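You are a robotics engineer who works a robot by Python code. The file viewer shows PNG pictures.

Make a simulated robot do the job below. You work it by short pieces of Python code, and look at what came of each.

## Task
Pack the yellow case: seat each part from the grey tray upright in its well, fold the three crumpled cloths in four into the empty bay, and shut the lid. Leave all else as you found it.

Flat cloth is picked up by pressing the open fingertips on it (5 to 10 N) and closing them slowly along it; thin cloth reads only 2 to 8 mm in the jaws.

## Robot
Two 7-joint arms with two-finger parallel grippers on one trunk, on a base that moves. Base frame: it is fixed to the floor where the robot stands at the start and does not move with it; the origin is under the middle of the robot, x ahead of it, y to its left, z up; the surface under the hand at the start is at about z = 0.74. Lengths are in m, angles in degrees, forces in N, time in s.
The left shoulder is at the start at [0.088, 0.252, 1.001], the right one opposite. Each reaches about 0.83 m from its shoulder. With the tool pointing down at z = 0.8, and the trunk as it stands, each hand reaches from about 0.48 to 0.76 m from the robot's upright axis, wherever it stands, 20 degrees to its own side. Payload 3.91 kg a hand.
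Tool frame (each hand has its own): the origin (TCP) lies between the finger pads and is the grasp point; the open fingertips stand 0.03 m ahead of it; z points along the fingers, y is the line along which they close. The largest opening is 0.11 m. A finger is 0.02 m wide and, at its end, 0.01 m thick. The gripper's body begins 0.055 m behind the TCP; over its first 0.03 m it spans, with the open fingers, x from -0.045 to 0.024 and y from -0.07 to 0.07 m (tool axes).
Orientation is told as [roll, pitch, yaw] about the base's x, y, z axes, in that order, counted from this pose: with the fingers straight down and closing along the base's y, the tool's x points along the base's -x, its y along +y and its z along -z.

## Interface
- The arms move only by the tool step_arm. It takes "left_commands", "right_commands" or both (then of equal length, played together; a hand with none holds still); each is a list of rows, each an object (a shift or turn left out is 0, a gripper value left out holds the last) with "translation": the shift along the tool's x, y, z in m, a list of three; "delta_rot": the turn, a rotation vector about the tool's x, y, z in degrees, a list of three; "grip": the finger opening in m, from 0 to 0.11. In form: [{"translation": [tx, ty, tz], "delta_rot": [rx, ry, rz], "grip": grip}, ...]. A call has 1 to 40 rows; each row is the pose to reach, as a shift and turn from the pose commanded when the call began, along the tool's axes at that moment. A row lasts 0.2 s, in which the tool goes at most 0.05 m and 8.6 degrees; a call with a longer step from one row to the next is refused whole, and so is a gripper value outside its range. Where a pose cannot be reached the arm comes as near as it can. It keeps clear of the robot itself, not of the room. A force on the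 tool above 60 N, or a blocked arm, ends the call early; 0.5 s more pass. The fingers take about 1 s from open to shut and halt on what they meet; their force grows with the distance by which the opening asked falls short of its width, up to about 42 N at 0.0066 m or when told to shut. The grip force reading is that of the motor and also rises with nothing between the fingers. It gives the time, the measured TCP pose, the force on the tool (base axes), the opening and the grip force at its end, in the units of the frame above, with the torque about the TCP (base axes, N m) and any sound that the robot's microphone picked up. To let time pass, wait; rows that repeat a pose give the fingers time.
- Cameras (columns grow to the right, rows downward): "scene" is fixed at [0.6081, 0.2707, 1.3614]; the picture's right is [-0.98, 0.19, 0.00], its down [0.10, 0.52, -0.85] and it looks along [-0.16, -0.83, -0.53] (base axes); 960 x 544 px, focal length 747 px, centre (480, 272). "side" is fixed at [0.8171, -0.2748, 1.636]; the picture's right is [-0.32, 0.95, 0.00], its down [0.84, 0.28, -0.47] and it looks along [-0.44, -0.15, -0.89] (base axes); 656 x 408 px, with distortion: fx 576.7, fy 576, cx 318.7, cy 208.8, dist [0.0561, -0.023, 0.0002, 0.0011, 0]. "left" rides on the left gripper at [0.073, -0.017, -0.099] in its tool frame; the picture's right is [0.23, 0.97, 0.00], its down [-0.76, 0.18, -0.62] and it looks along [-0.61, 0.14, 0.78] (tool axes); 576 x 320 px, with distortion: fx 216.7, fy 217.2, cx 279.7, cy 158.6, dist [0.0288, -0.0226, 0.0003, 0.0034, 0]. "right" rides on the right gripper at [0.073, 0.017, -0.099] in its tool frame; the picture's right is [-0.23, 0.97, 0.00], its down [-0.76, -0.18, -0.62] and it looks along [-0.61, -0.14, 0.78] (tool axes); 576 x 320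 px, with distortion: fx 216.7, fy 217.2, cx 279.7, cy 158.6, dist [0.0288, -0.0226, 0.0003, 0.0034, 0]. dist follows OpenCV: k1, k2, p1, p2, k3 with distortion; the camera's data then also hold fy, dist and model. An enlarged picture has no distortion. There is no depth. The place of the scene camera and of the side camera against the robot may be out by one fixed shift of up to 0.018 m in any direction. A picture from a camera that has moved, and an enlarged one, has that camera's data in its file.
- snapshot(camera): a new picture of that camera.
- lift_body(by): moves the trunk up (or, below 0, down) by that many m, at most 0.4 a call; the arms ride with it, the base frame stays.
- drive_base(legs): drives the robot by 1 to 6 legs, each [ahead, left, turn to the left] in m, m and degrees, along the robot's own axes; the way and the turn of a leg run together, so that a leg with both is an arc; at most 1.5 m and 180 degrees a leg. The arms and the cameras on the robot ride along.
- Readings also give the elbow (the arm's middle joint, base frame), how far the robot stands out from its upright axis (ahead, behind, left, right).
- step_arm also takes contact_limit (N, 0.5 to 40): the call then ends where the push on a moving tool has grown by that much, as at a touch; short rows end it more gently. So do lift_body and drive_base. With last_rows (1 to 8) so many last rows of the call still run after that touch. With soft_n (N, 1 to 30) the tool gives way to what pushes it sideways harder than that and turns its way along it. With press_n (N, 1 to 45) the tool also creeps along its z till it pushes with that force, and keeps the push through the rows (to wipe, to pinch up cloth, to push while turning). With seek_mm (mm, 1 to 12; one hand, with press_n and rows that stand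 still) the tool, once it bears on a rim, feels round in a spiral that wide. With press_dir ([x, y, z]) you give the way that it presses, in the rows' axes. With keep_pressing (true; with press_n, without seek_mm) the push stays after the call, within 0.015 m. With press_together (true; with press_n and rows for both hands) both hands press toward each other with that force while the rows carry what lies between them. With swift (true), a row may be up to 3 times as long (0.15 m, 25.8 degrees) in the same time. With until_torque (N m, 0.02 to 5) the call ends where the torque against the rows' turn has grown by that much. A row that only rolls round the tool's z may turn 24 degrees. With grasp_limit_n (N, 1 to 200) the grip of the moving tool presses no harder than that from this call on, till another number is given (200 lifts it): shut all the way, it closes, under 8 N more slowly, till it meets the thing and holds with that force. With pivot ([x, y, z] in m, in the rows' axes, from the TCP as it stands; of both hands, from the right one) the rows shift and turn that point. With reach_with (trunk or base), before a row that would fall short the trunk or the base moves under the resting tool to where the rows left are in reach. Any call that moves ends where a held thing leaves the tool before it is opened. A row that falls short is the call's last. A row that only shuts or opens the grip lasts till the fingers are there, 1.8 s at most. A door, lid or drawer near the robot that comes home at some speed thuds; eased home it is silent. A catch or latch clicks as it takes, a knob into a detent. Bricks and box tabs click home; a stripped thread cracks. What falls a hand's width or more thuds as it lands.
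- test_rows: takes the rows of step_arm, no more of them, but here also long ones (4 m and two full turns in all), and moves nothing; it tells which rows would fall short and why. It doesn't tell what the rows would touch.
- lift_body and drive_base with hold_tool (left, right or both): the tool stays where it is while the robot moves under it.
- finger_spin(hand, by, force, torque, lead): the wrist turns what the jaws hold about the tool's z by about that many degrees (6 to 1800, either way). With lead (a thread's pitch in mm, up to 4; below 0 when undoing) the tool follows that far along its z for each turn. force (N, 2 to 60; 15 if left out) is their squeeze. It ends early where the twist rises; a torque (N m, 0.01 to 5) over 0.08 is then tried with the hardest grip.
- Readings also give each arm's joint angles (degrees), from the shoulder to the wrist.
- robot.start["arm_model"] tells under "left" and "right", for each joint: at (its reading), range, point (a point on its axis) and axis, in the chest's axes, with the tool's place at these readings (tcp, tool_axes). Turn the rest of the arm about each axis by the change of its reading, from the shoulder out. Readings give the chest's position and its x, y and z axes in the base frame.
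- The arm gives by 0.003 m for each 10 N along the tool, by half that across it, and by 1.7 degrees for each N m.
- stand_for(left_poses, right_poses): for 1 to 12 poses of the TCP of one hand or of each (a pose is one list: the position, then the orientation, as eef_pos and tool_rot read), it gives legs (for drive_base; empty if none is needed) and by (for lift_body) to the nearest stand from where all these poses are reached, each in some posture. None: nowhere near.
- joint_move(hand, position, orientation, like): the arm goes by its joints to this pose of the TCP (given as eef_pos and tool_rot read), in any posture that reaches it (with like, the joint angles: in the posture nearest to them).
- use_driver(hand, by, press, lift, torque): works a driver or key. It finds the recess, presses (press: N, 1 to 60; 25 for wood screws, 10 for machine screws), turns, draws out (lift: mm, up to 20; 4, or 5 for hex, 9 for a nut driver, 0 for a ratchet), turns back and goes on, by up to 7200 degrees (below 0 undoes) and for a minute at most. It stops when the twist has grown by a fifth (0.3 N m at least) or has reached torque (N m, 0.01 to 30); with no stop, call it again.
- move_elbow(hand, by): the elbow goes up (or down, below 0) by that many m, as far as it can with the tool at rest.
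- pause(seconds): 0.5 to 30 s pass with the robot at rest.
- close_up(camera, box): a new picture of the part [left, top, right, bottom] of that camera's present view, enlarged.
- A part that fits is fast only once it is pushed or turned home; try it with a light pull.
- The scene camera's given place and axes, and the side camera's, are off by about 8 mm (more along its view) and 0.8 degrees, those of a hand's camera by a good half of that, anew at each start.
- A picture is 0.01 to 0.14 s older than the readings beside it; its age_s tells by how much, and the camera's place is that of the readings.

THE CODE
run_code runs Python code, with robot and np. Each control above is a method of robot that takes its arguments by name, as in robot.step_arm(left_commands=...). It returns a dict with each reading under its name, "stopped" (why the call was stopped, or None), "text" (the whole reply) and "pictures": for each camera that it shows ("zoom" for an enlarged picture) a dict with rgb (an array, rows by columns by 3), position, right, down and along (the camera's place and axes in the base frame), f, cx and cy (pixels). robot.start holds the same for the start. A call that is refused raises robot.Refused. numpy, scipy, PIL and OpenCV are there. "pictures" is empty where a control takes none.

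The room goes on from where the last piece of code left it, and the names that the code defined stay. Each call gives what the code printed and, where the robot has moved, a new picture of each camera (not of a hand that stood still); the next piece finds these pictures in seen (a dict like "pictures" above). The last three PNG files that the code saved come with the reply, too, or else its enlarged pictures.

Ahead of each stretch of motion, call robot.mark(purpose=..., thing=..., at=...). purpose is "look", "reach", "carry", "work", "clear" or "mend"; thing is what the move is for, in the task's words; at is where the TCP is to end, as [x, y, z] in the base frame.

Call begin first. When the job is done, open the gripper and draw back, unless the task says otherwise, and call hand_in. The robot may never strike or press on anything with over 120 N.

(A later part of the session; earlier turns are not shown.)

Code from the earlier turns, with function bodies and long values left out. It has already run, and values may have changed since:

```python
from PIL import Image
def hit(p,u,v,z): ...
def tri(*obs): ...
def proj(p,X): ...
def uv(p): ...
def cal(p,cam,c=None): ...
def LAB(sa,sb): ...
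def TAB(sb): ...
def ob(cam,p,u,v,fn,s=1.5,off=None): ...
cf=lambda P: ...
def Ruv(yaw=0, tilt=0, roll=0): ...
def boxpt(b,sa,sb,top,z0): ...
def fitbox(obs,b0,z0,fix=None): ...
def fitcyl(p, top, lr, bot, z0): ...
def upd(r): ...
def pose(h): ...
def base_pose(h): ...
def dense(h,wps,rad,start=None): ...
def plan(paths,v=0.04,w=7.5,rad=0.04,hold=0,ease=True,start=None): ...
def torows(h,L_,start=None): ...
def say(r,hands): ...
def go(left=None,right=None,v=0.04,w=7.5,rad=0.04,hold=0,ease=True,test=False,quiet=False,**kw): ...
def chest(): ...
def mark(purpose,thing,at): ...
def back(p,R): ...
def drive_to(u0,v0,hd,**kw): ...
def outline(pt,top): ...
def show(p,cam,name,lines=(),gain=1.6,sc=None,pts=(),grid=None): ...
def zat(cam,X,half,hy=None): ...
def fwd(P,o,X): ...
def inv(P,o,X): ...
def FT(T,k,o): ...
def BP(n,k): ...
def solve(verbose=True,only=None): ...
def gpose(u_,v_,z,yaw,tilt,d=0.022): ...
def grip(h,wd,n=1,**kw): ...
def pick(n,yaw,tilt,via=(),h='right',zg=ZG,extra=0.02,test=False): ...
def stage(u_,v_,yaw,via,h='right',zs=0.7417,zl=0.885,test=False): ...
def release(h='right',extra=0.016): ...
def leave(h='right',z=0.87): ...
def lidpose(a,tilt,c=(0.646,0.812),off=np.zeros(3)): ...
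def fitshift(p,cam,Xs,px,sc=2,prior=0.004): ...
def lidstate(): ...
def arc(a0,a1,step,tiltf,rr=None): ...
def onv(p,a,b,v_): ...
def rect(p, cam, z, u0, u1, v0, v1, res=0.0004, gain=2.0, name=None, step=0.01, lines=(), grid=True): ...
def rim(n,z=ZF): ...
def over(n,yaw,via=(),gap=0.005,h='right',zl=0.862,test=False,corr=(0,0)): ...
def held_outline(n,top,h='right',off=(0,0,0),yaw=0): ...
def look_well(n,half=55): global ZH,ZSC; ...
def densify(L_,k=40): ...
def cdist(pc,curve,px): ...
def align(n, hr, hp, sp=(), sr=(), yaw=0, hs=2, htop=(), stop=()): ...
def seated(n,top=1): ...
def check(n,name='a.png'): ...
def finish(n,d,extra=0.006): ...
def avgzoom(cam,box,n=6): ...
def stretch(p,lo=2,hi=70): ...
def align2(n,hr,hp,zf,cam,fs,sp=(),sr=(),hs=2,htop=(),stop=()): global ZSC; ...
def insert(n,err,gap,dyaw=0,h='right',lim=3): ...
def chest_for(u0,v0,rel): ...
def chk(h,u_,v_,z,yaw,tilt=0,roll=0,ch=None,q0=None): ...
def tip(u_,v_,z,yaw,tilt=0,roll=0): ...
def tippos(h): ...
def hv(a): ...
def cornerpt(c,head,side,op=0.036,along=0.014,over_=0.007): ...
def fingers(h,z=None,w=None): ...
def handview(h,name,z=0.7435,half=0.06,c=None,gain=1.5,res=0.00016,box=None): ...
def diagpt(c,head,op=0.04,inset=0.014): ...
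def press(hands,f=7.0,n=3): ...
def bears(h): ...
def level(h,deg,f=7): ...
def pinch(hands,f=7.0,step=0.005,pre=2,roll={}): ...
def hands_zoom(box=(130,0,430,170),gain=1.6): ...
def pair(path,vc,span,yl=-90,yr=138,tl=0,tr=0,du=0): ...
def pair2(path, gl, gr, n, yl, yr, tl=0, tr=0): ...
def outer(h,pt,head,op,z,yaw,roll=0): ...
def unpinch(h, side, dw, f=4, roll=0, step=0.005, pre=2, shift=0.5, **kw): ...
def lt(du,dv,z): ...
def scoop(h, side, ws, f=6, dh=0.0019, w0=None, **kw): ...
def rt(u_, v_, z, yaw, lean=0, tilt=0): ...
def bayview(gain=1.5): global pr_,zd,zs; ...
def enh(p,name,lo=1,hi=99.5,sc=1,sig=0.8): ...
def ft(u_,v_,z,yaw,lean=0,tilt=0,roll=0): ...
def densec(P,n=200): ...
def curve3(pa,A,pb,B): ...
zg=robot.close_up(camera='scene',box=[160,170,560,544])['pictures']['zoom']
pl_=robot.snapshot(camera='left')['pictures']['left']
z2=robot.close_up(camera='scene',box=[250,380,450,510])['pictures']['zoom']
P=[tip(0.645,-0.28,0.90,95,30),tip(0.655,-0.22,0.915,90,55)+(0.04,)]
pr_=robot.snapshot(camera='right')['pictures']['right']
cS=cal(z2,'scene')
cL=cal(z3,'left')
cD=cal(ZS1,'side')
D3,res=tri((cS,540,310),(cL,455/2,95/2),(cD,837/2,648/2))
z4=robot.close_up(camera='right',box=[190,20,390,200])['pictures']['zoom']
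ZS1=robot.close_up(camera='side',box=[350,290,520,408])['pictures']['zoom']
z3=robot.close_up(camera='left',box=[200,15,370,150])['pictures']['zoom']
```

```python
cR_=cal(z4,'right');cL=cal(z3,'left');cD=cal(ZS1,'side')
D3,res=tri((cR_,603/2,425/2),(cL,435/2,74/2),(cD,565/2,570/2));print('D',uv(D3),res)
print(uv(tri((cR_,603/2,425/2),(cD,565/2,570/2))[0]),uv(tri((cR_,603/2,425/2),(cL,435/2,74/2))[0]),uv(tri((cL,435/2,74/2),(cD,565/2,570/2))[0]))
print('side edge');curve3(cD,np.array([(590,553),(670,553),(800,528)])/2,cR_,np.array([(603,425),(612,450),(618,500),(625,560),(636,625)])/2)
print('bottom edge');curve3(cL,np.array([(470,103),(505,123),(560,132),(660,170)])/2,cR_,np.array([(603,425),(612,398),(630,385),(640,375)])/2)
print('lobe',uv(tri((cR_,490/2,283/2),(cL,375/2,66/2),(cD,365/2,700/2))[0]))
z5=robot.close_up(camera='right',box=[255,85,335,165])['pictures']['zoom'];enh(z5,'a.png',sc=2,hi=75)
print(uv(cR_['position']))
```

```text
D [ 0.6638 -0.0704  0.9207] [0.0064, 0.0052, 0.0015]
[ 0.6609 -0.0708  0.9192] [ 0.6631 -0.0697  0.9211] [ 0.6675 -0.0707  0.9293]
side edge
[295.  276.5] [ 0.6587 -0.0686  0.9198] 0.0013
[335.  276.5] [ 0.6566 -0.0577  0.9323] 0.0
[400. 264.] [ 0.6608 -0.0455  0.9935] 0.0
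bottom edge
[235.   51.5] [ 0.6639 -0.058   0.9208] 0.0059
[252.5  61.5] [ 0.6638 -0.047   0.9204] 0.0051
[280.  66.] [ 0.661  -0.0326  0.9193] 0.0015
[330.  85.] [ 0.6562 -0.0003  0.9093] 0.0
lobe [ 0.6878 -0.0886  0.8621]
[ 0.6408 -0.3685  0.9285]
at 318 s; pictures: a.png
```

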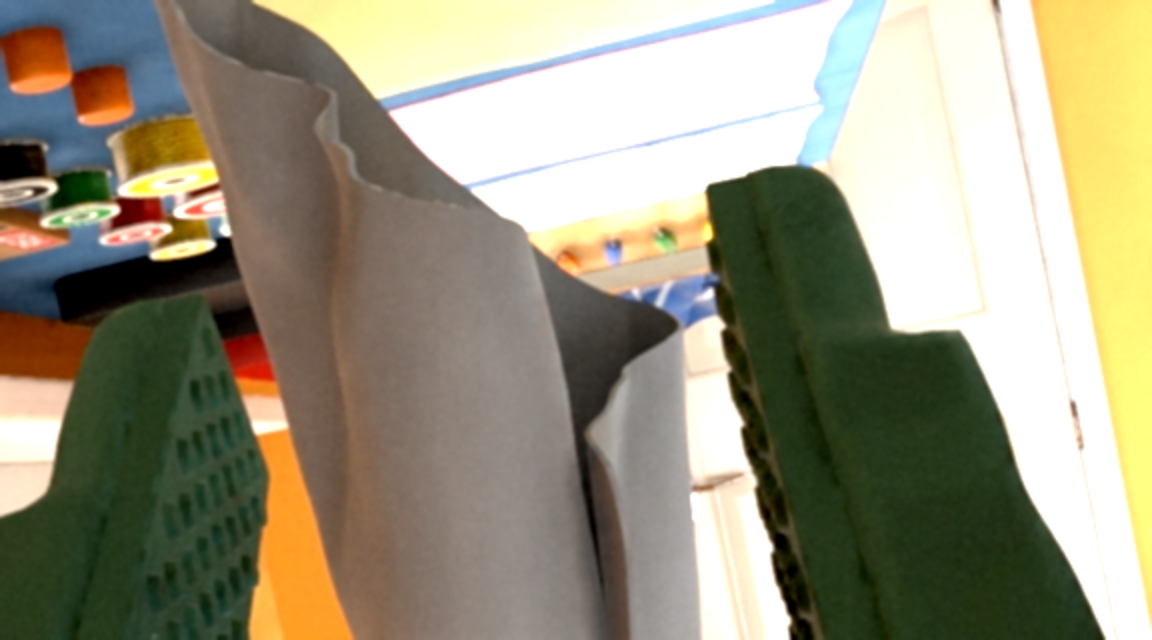

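```python
P=[tip(0.645,-0.17,0.905,90,75)+(0.035,),tip(0.638,-0.11,0.899,90,86),tip(0.638,-0.047,0.897,90,88),tip(0.664,-0.047,0.897,90,88)]
go(right=P+[tip(0.664,-0.047,0.935,90,88)],test=True)
mark('reach','grey cloth',tip(0.664,-0.047,0.932,90,88)[0])
r=go(right=P,v=[0.03,0.03,0.02,0.01],w=7,rad=0.012)
z4=robot.close_up(camera='right',box=[190,40,390,200])['pictures']['zoom'];enh(z4,'a.png',sc=2,hi=85)
ZS1=robot.close_up(camera='side',box=[350,290,520,408])['pictures']['zoom'];enh(ZS1,'b.png',sc=2)
z3=robot.close_up(camera='left',box=[200,0,350,120])['pictures']['zoom'];enh(z3,'c.png',sc=2)
```

```text
9 rows: every row is in reach
t=321.1 right uvz=[ 0.6633 -0.0766  0.8982] rpy=[ -3.2 -87.9  93.5] F=[-0.4  0.4 -0.8] w=0.0350 gf=0.1 el=[ 0.49 -0.52  0.88] | 
   > right joints allow a turn about the tool's z of: [260.0, -120.0]
at 322 s; pictures: scene, right, side, a.png, b.png, c.png
```

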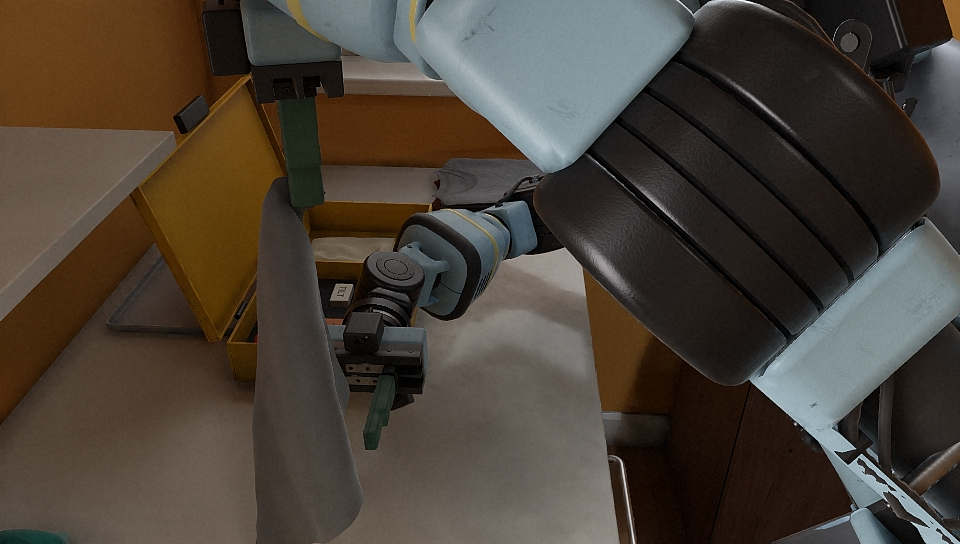

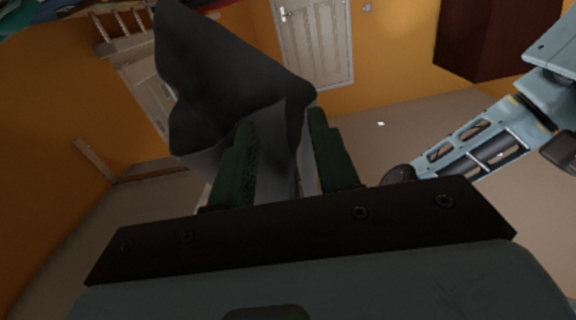

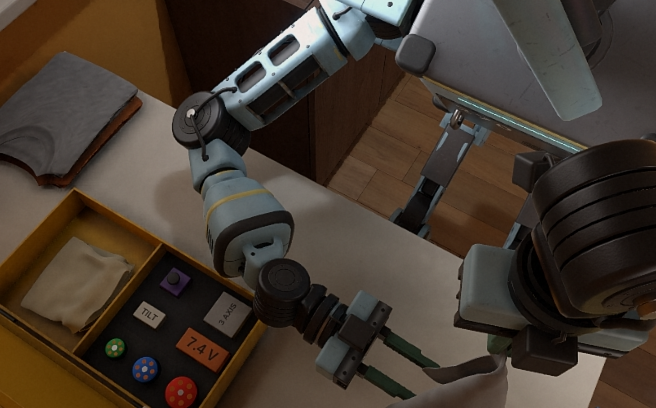

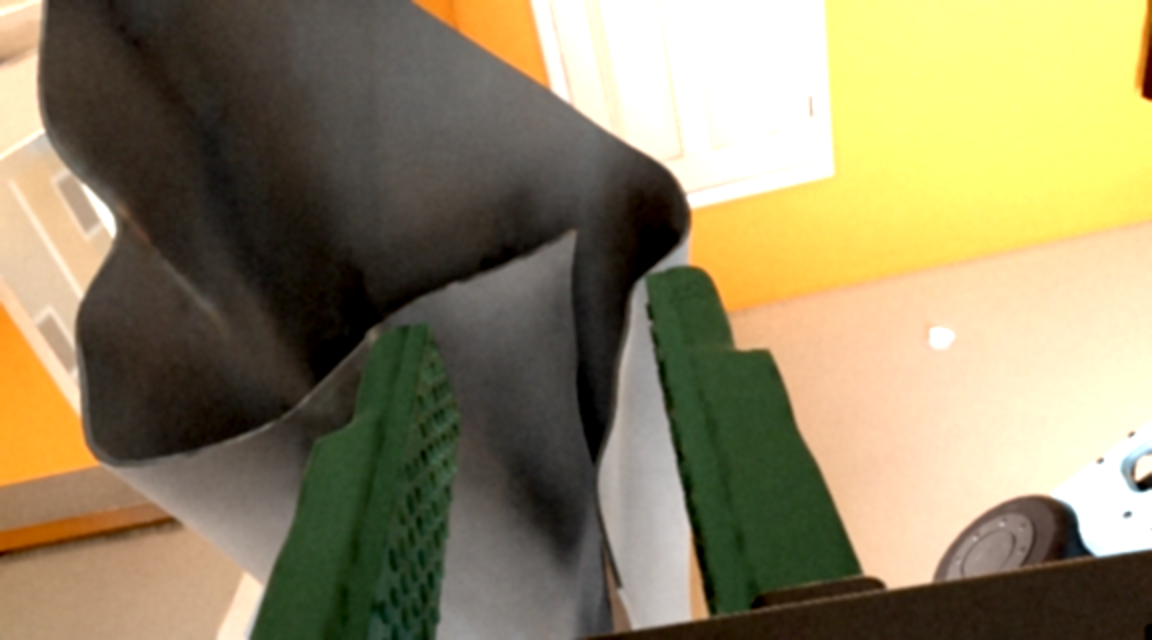

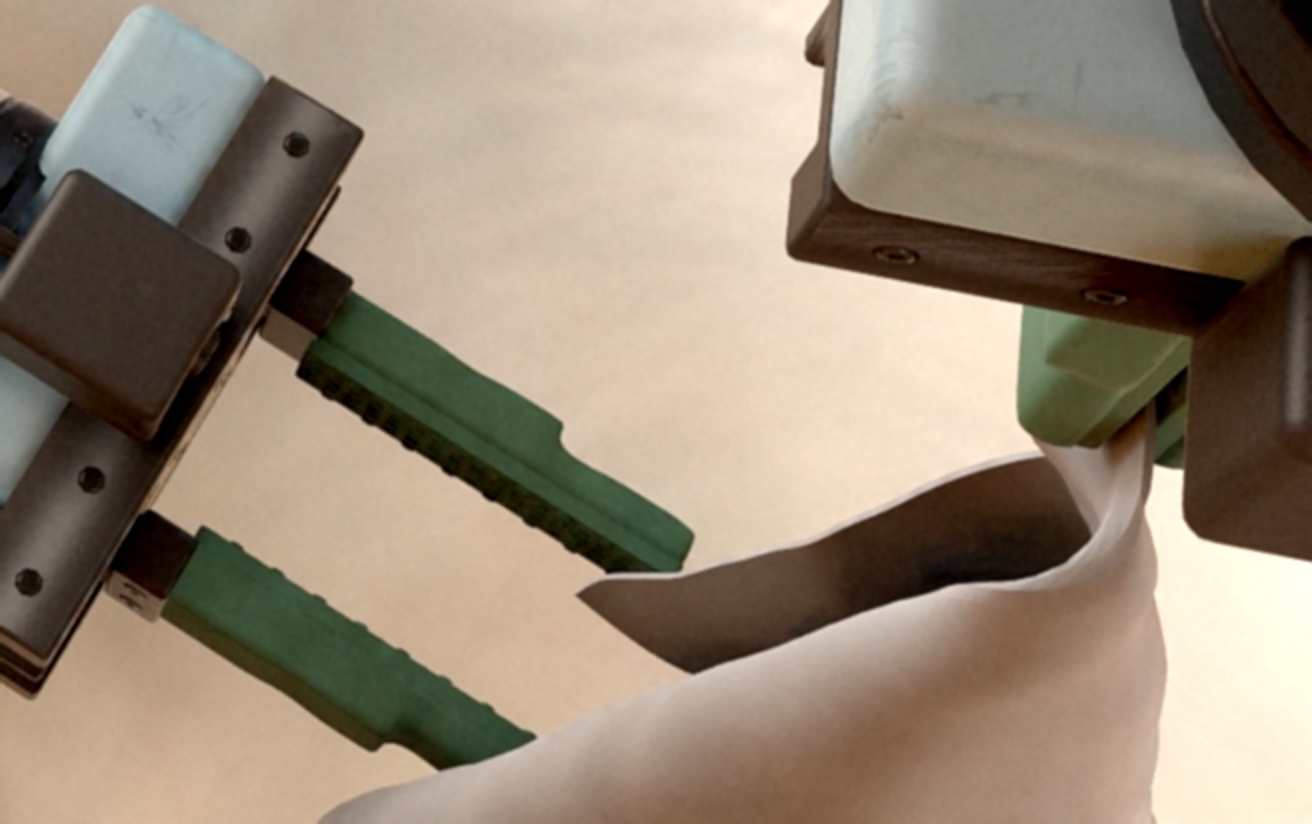

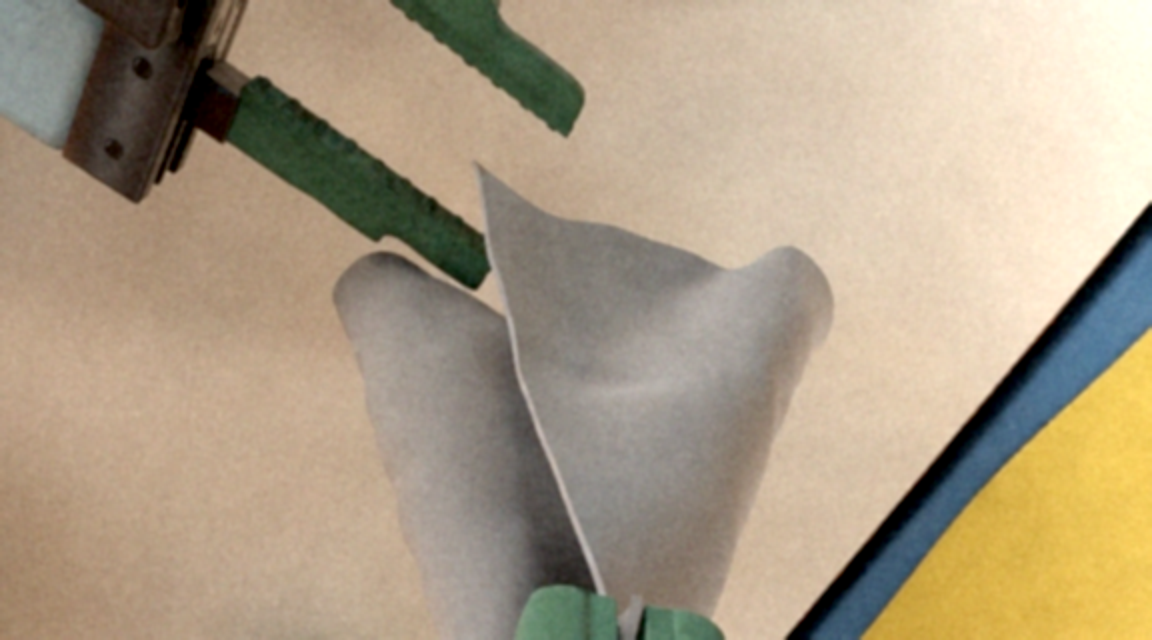

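```python
cR_=cal(z4,'right');cL=cal(z3,'left');cD=cal(ZS1,'side')
print('D',uv(tri((cL,476/2,160/2),(cD,578/2,596/2))[0]),uv(tri((cR_,622/2,587/2),(cD,578/2,596/2))[0]),uv(tri((cR_,622/2,587/2),(cL,476/2,160/2))[0]))
print(tri((cR_,622/2,587/2),(cD,578/2,596/2),(cL,476/2,160/2))[1])
curve3(cL,np.array([(520,195),(560,217),(610,225),(720,268)])/2,cR_,np.array([(622,587),(606,540),(598,480),(615,400),(632,290),(660,265)])/2)
p,R=pose('right')
for s in(-1,1):
    X=p+R@np.array([-0.01,s*0.0175,0.03]);print(uv(X),proj(cD,X)*2,proj(cL,X)*2,proj(cR_,X)*2)
```

```text
D [ 0.6677 -0.0683  0.9206] [ 0.6649 -0.0685  0.9311] [ 0.6624 -0.0686  0.9345]
[0.0059, 0.0055, 0.0008]
[260.   97.5] [ 0.6623 -0.0569  0.9453] 0.0018
[280.  108.5] [ 0.6615 -0.0476  0.9534] 0.0
[305.  112.5] [ 0.6603 -0.0346  0.9299] 0.0
[360. 134.] [ 0.6538 -0.0051  0.9265] 0.0
[ 0.6806 -0.0462  0.9071] [642.9294 743.9156] [532.0711 251.6773] [471.7763 416.1719]
[ 0.6456 -0.0464  0.9071] [731.1051 565.7957] [602.0933 123.7119] [665.0716 377.7455]
at 322 s; pictures: none, as the robot has not moved
```

```python
r=go(right=[tip(0.665,-0.040,0.936,90,88)],v=0.012)
z4=robot.close_up(camera='right',box=[190,40,390,200])['pictures']['zoom'];enh(z4,'a.png',sc=2,hi=85)
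ZS1=robot.close_up(camera='side',box=[350,290,520,408])['pictures']['zoom'];enh(ZS1,'b.png',sc=2)
z3=robot.close_up(camera='left',box=[200,0,350,120])['pictures']['zoom'];enh(z3,'c.png',sc=2)
```

```text
t=325.3 right uvz=[ 0.6649 -0.0701  0.9369] rpy=[ -1.8 -88.2  91.5] F=[-0.5  0.3 -0.7] w=0.0350 gf=0.2 el=[ 0.5  -0.52  0.9 ] | 
   > right joints allow a turn about the tool's z of: [250.0, -120.0]
at 325 s; pictures: scene, right, side, a.png, b.png, c.png
```

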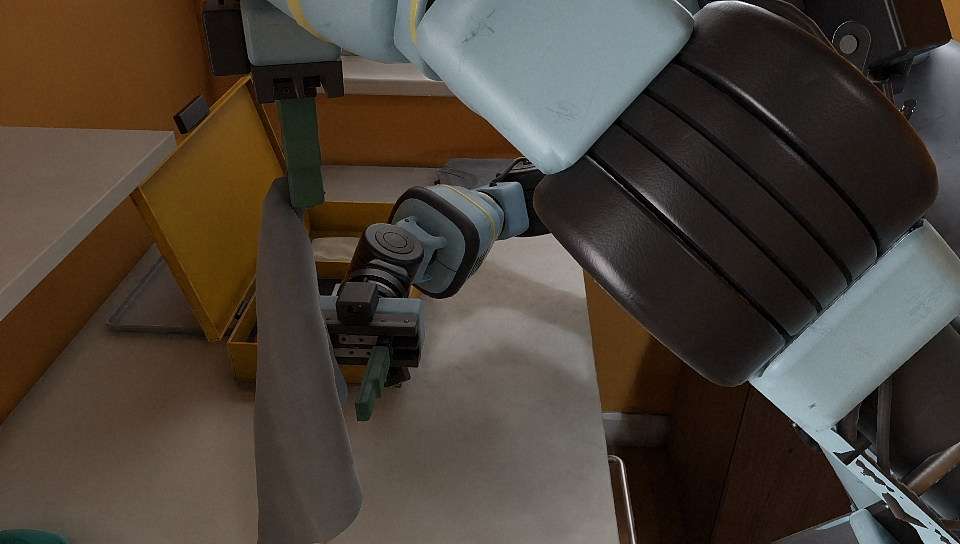

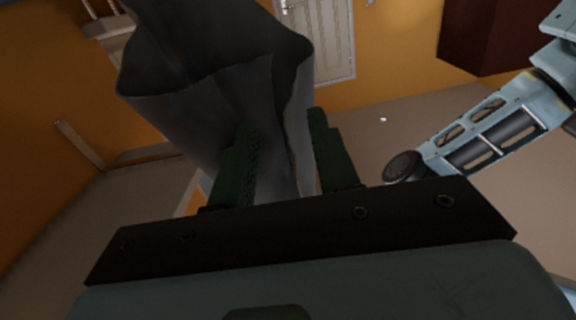

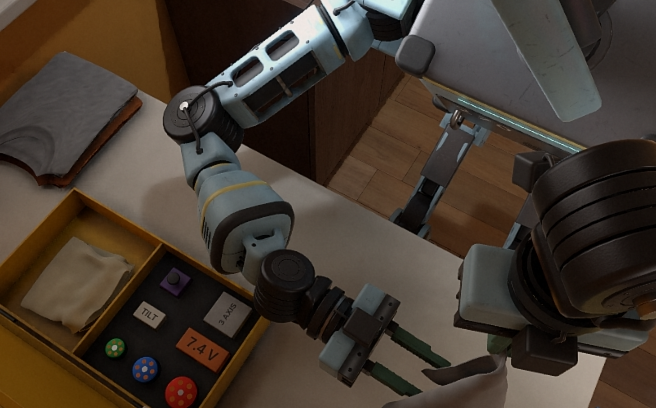

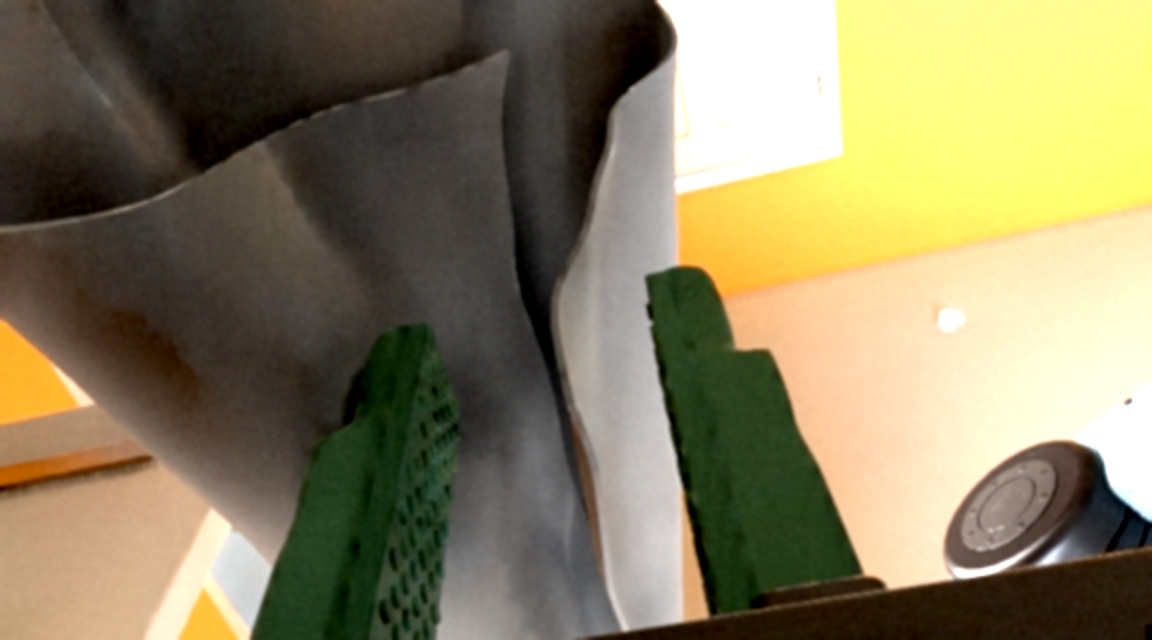

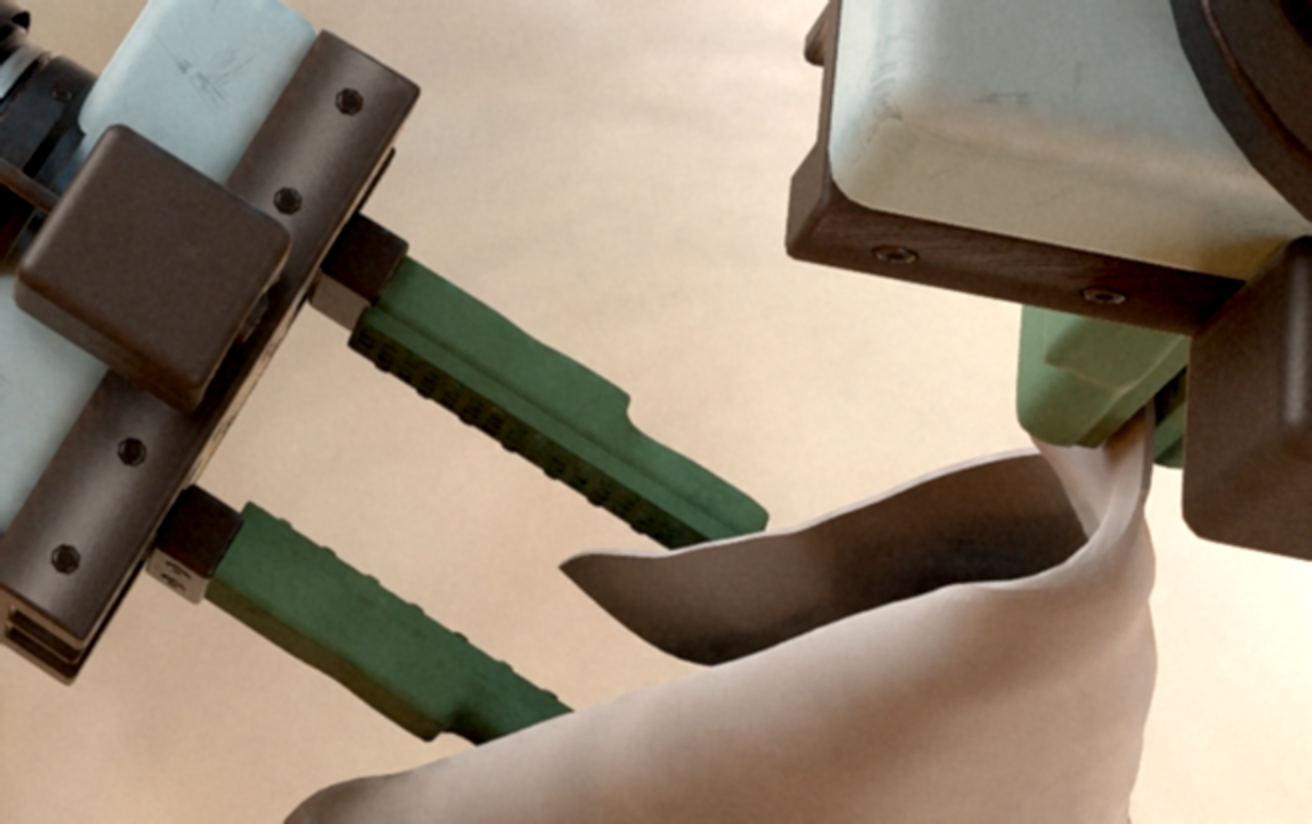

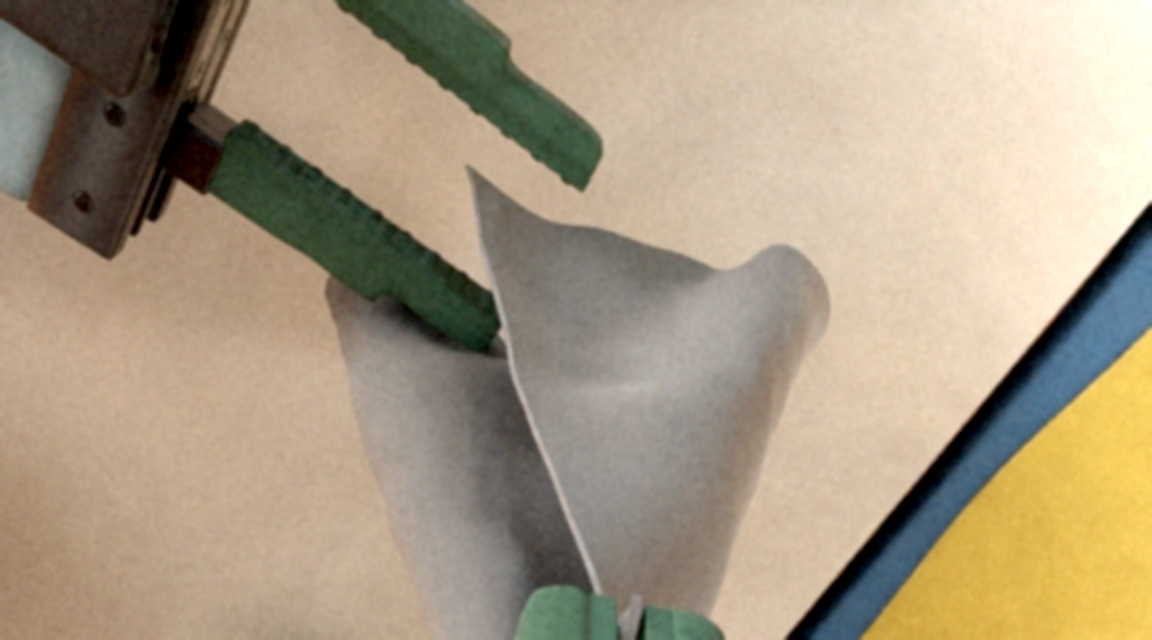

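```python
r=grip('right',0.0);say(r,['right'])
z4=robot.close_up(camera='right',box=[220,60,350,170])['pictures']['zoom'];enh(z4,'a.png',sc=2,hi=85)
ZS1=robot.close_up(camera='side',box=[350,290,520,408])['pictures']['zoom'];enh(ZS1,'b.png',sc=2)
PL=[tip(0.665,0.0,1.10,55,0),tip(0.66,0.02,1.05,90,-25)]
PR=[tip(0.663,-0.125,0.99,90,45),tip(0.66,-0.155,1.05,90,5)]
go(left=PL,right=PR,test=True)
print(uv(PL[-1][1][:,2]))
```

```text
t=326.2 right uvz=[ 0.6647 -0.0699  0.9371] rpy=[ -2.6 -88.2  92.4] F=[-0.5  0.3 -0.8] w=0.0019 gf=42.2 el=[ 0.5  -0.52  0.9 ] | 
   > right joints allow a turn about the tool's z of: [250.0, -120.0]
13 rows: every row is in reach
[-0.     -0.4226 -0.9063]
at 327 s; pictures: scene, right, side, a.png, b.png
```

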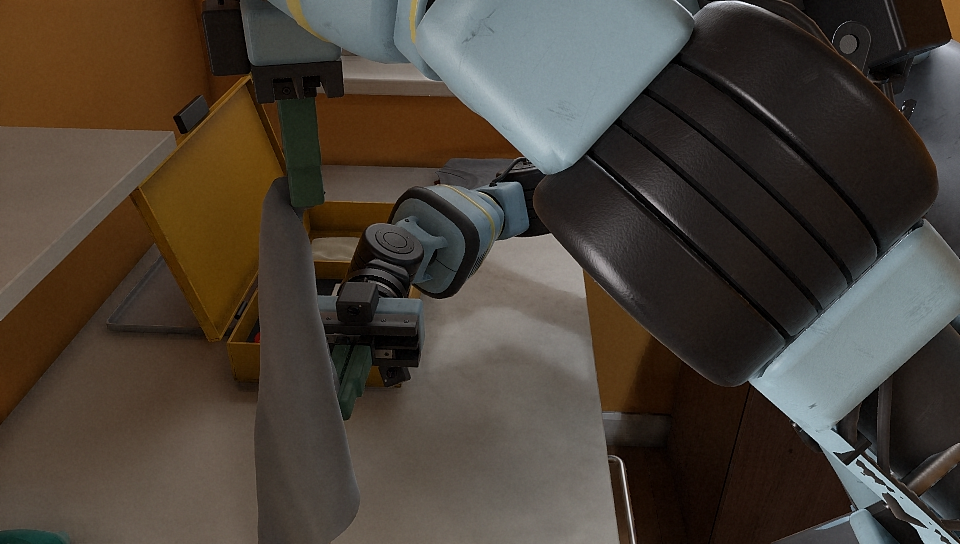

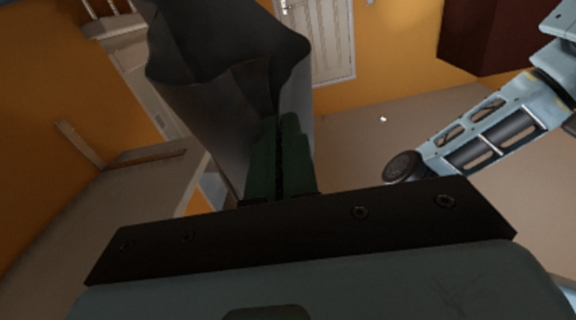

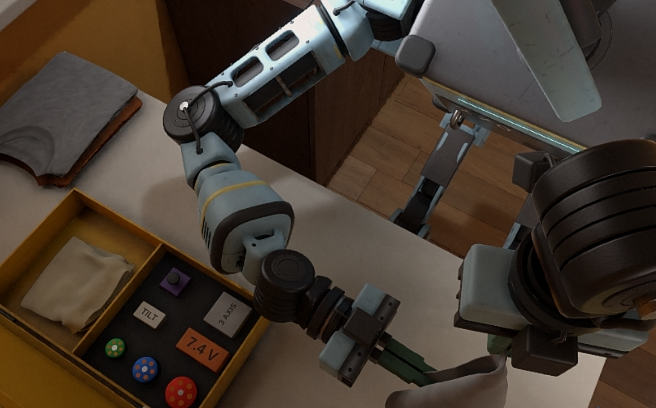

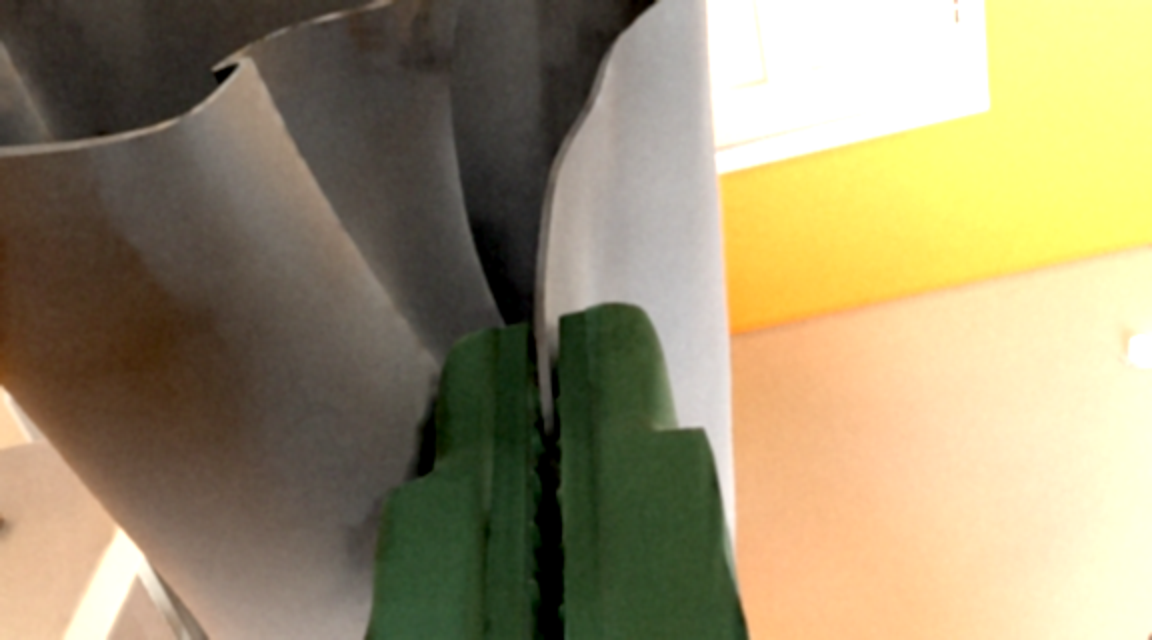

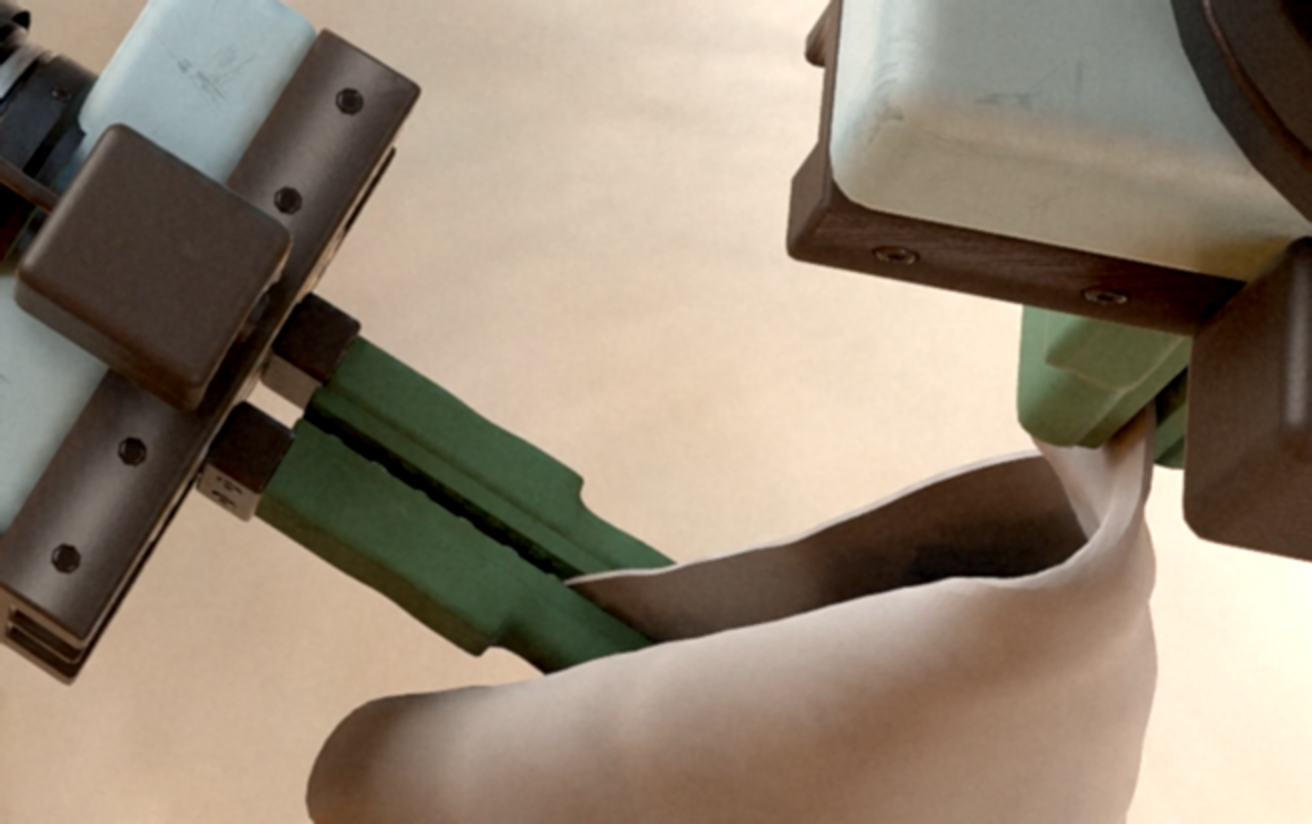

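```python
mark('work','grey cloth',PR[-1][0])
PL=[tip(0.665,0.0,1.10,55,-8),tip(0.66,0.025,1.05,90,-25)]
PR=[tip(0.663,-0.13,0.99,90,45),tip(0.66,-0.16,1.054,90,8)]
r=go(left=PL,right=PR,v=0.03,w=6.5)
def hangview(g=1.6):
    global zg,ZS1,pl_,pr_
    zg=robot.close_up(camera='scene',box=[130,120,560,544])['pictures']['zoom'];show(zg,'scene','a.png',gain=g)
    ZS1=robot.close_up(camera='side',box=[300,270,560,408])['pictures']['zoom'];show(ZS1,'side','b.png',gain=g)
    pl_=robot.snapshot(camera='left')['pictures']['left'];pr_=robot.snapshot(camera='right')['pictures']['right']
    a=np.vstack([np.asarray(pl_['rgb'])[:230],np.asarray(pr_['rgb'])[:230]]).astype(float)
    Image.fromarray((255*(a/255)**(1/1.8)).astype(np.uint8)).resize((1152,920),Image.BICUBIC).save('c.png')
hangview()
```

```text
t=330.2 left uvz=[0.6607 0.0372 1.0769] rpy=[-0.4 25.2 89.6] F=[-0.  -0.3  0.7] w=0.0019 gf=41.9 el=[0.47 0.33 1.14] | right uvz=[ 0.6604 -0.1644  1.0848] rpy=[ 0.3 -8.  89.8] F=[-0.1  0.5 -1.1] w=0.0019 gf=41.8 el=[ 0.5  -0.44  1.18] | 
   > left joints allow a turn about the tool's z of: [330.0, -30.0] / right joints allow a turn about the tool's z of: [200.0, -150.0]
at 331 s; pictures: scene, right, left, side, a.png, b.png, c.png
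```

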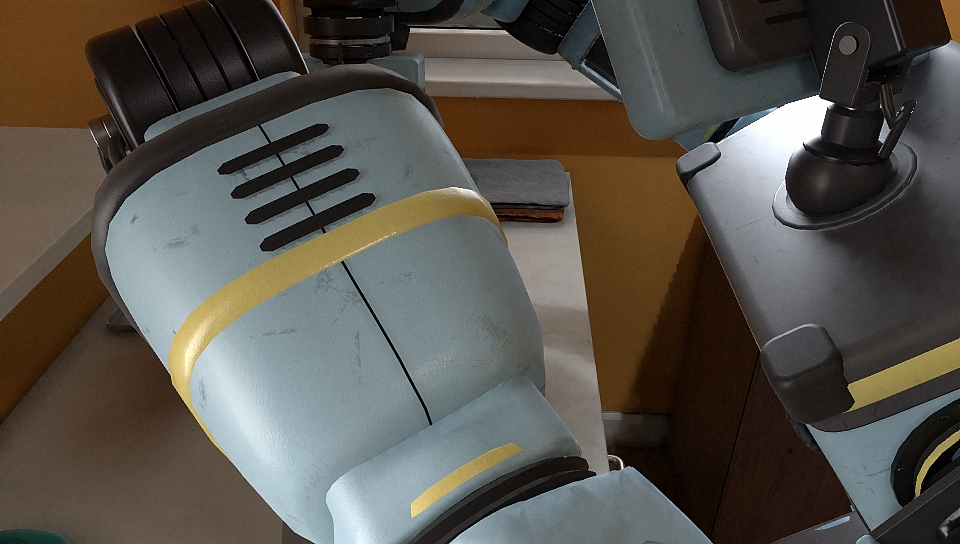

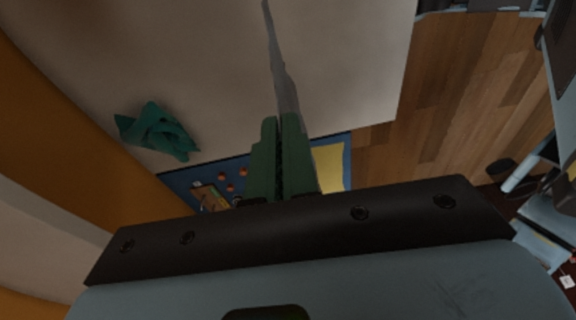

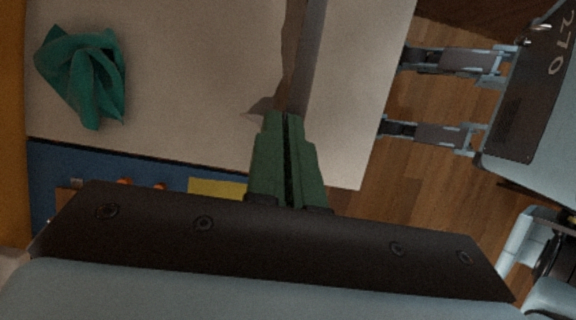

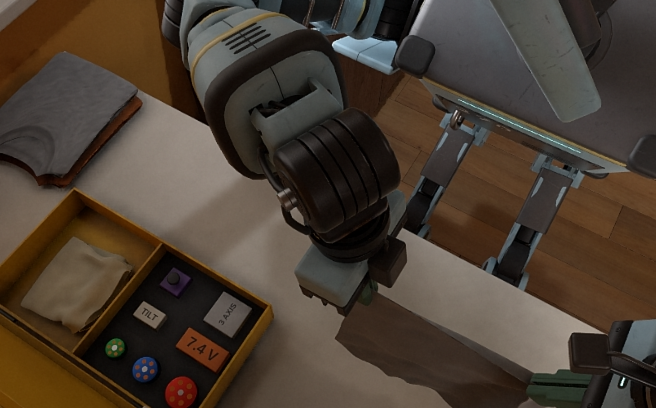

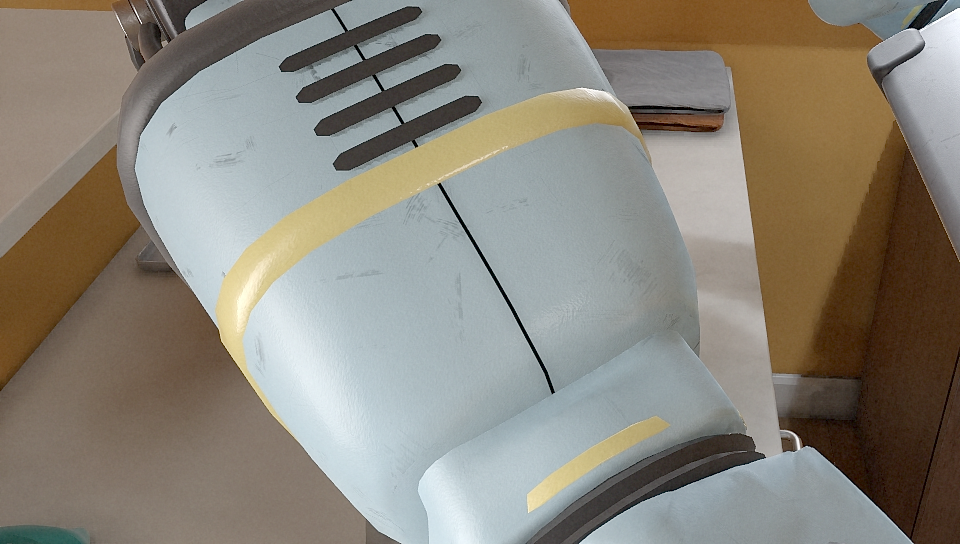

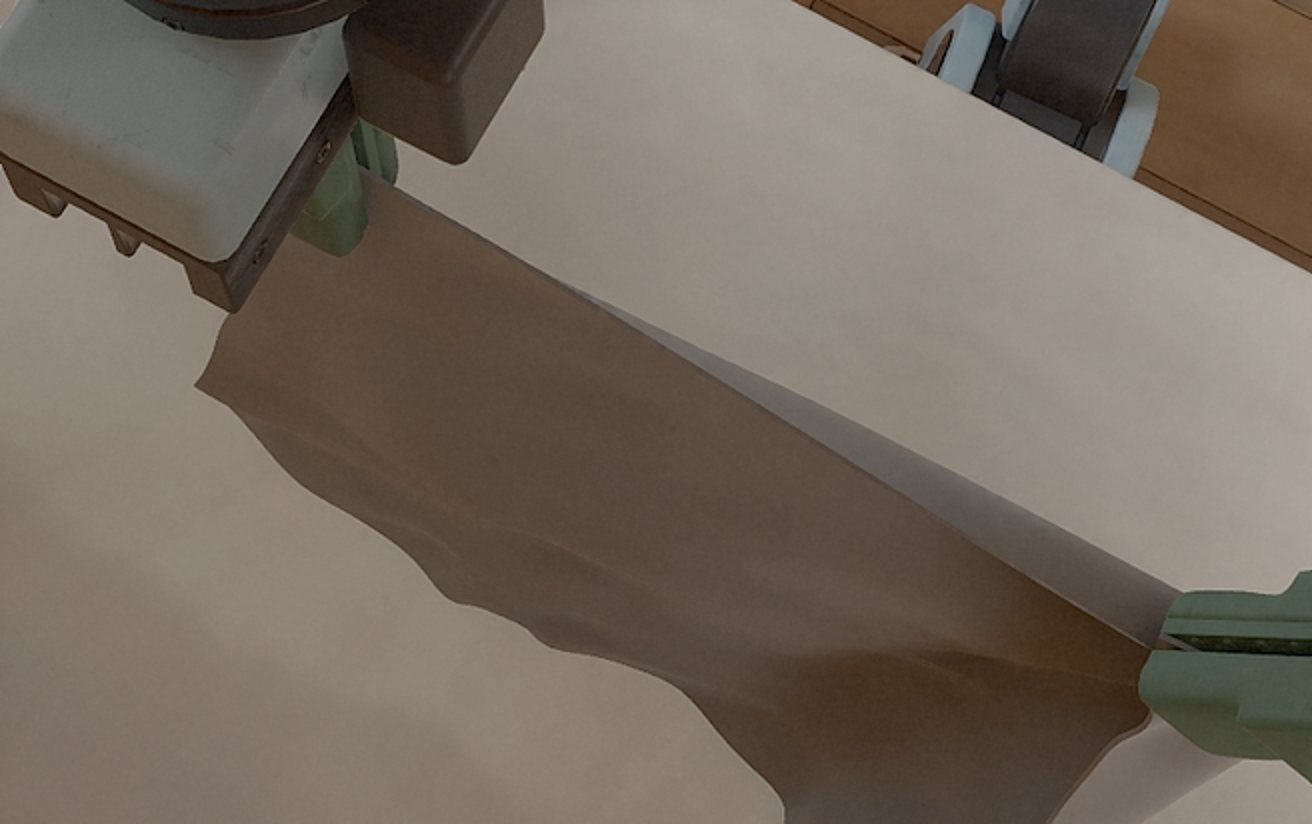

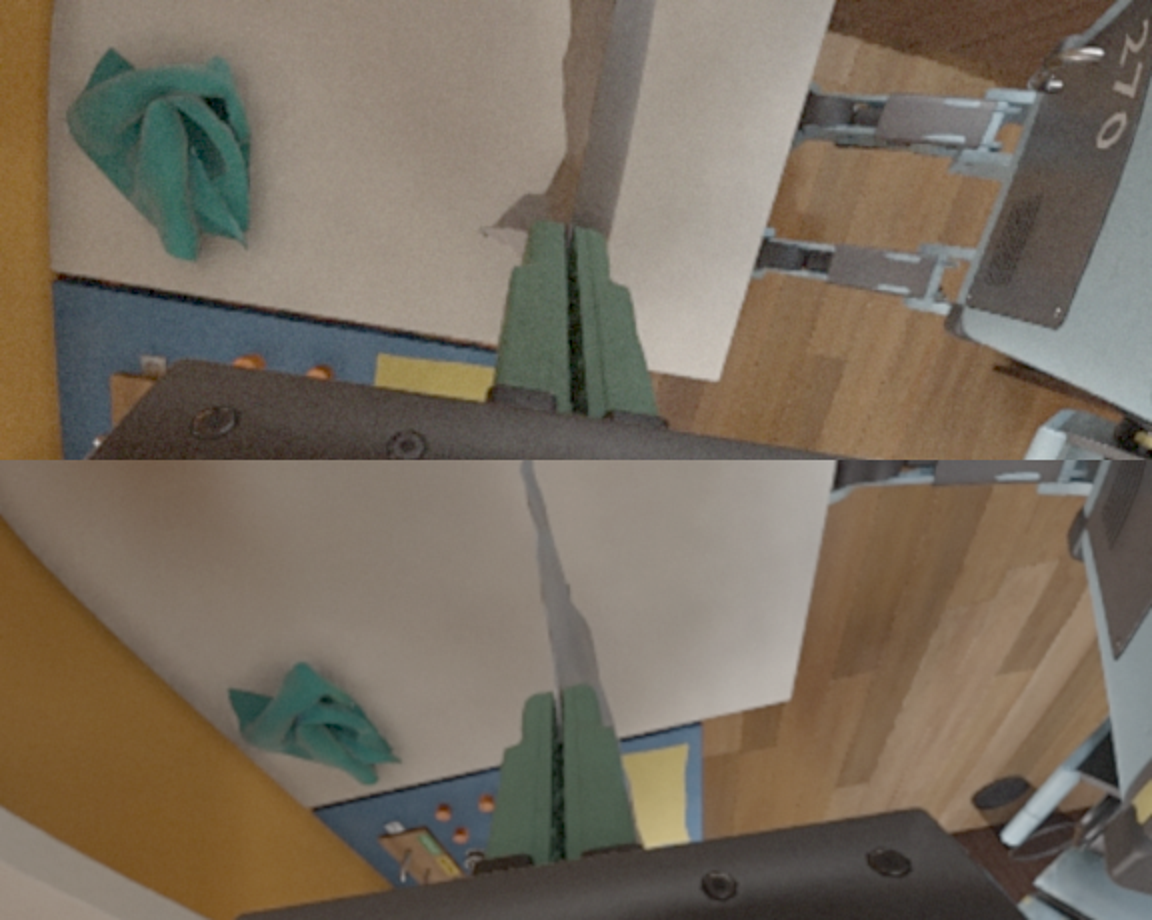

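```python
ZS2=robot.close_up(camera='side',box=[470,340,580,408])['pictures']['zoom'];enh(ZS2,'a.png',sc=2)
z3=robot.close_up(camera='left',box=[200,0,380,190])['pictures']['zoom'];enh(z3,'b.png',sc=2)
ZT5=robot.close_up(camera='left',box=[15,10,150,140])['pictures']['zoom'];show(ZT5,'left','c.png',gain=2.0)
ZT6=robot.close_up(camera='right',box=[100,90,215,170])['pictures']['zoom']
cD=cal(ZS1,'side');cR_=cal(pr_,'right')
print('A',uv(tri((cD,196/2,386/2),(cR_,265,-2))[0]), uv(hit(cD,196/2,386/2,0.815)))
```

```text
A [ 0.6604 -0.1936  0.8472] [ 0.6474 -0.1928  0.815 ]
at 332 s; pictures: a.png, b.png, c.png
```

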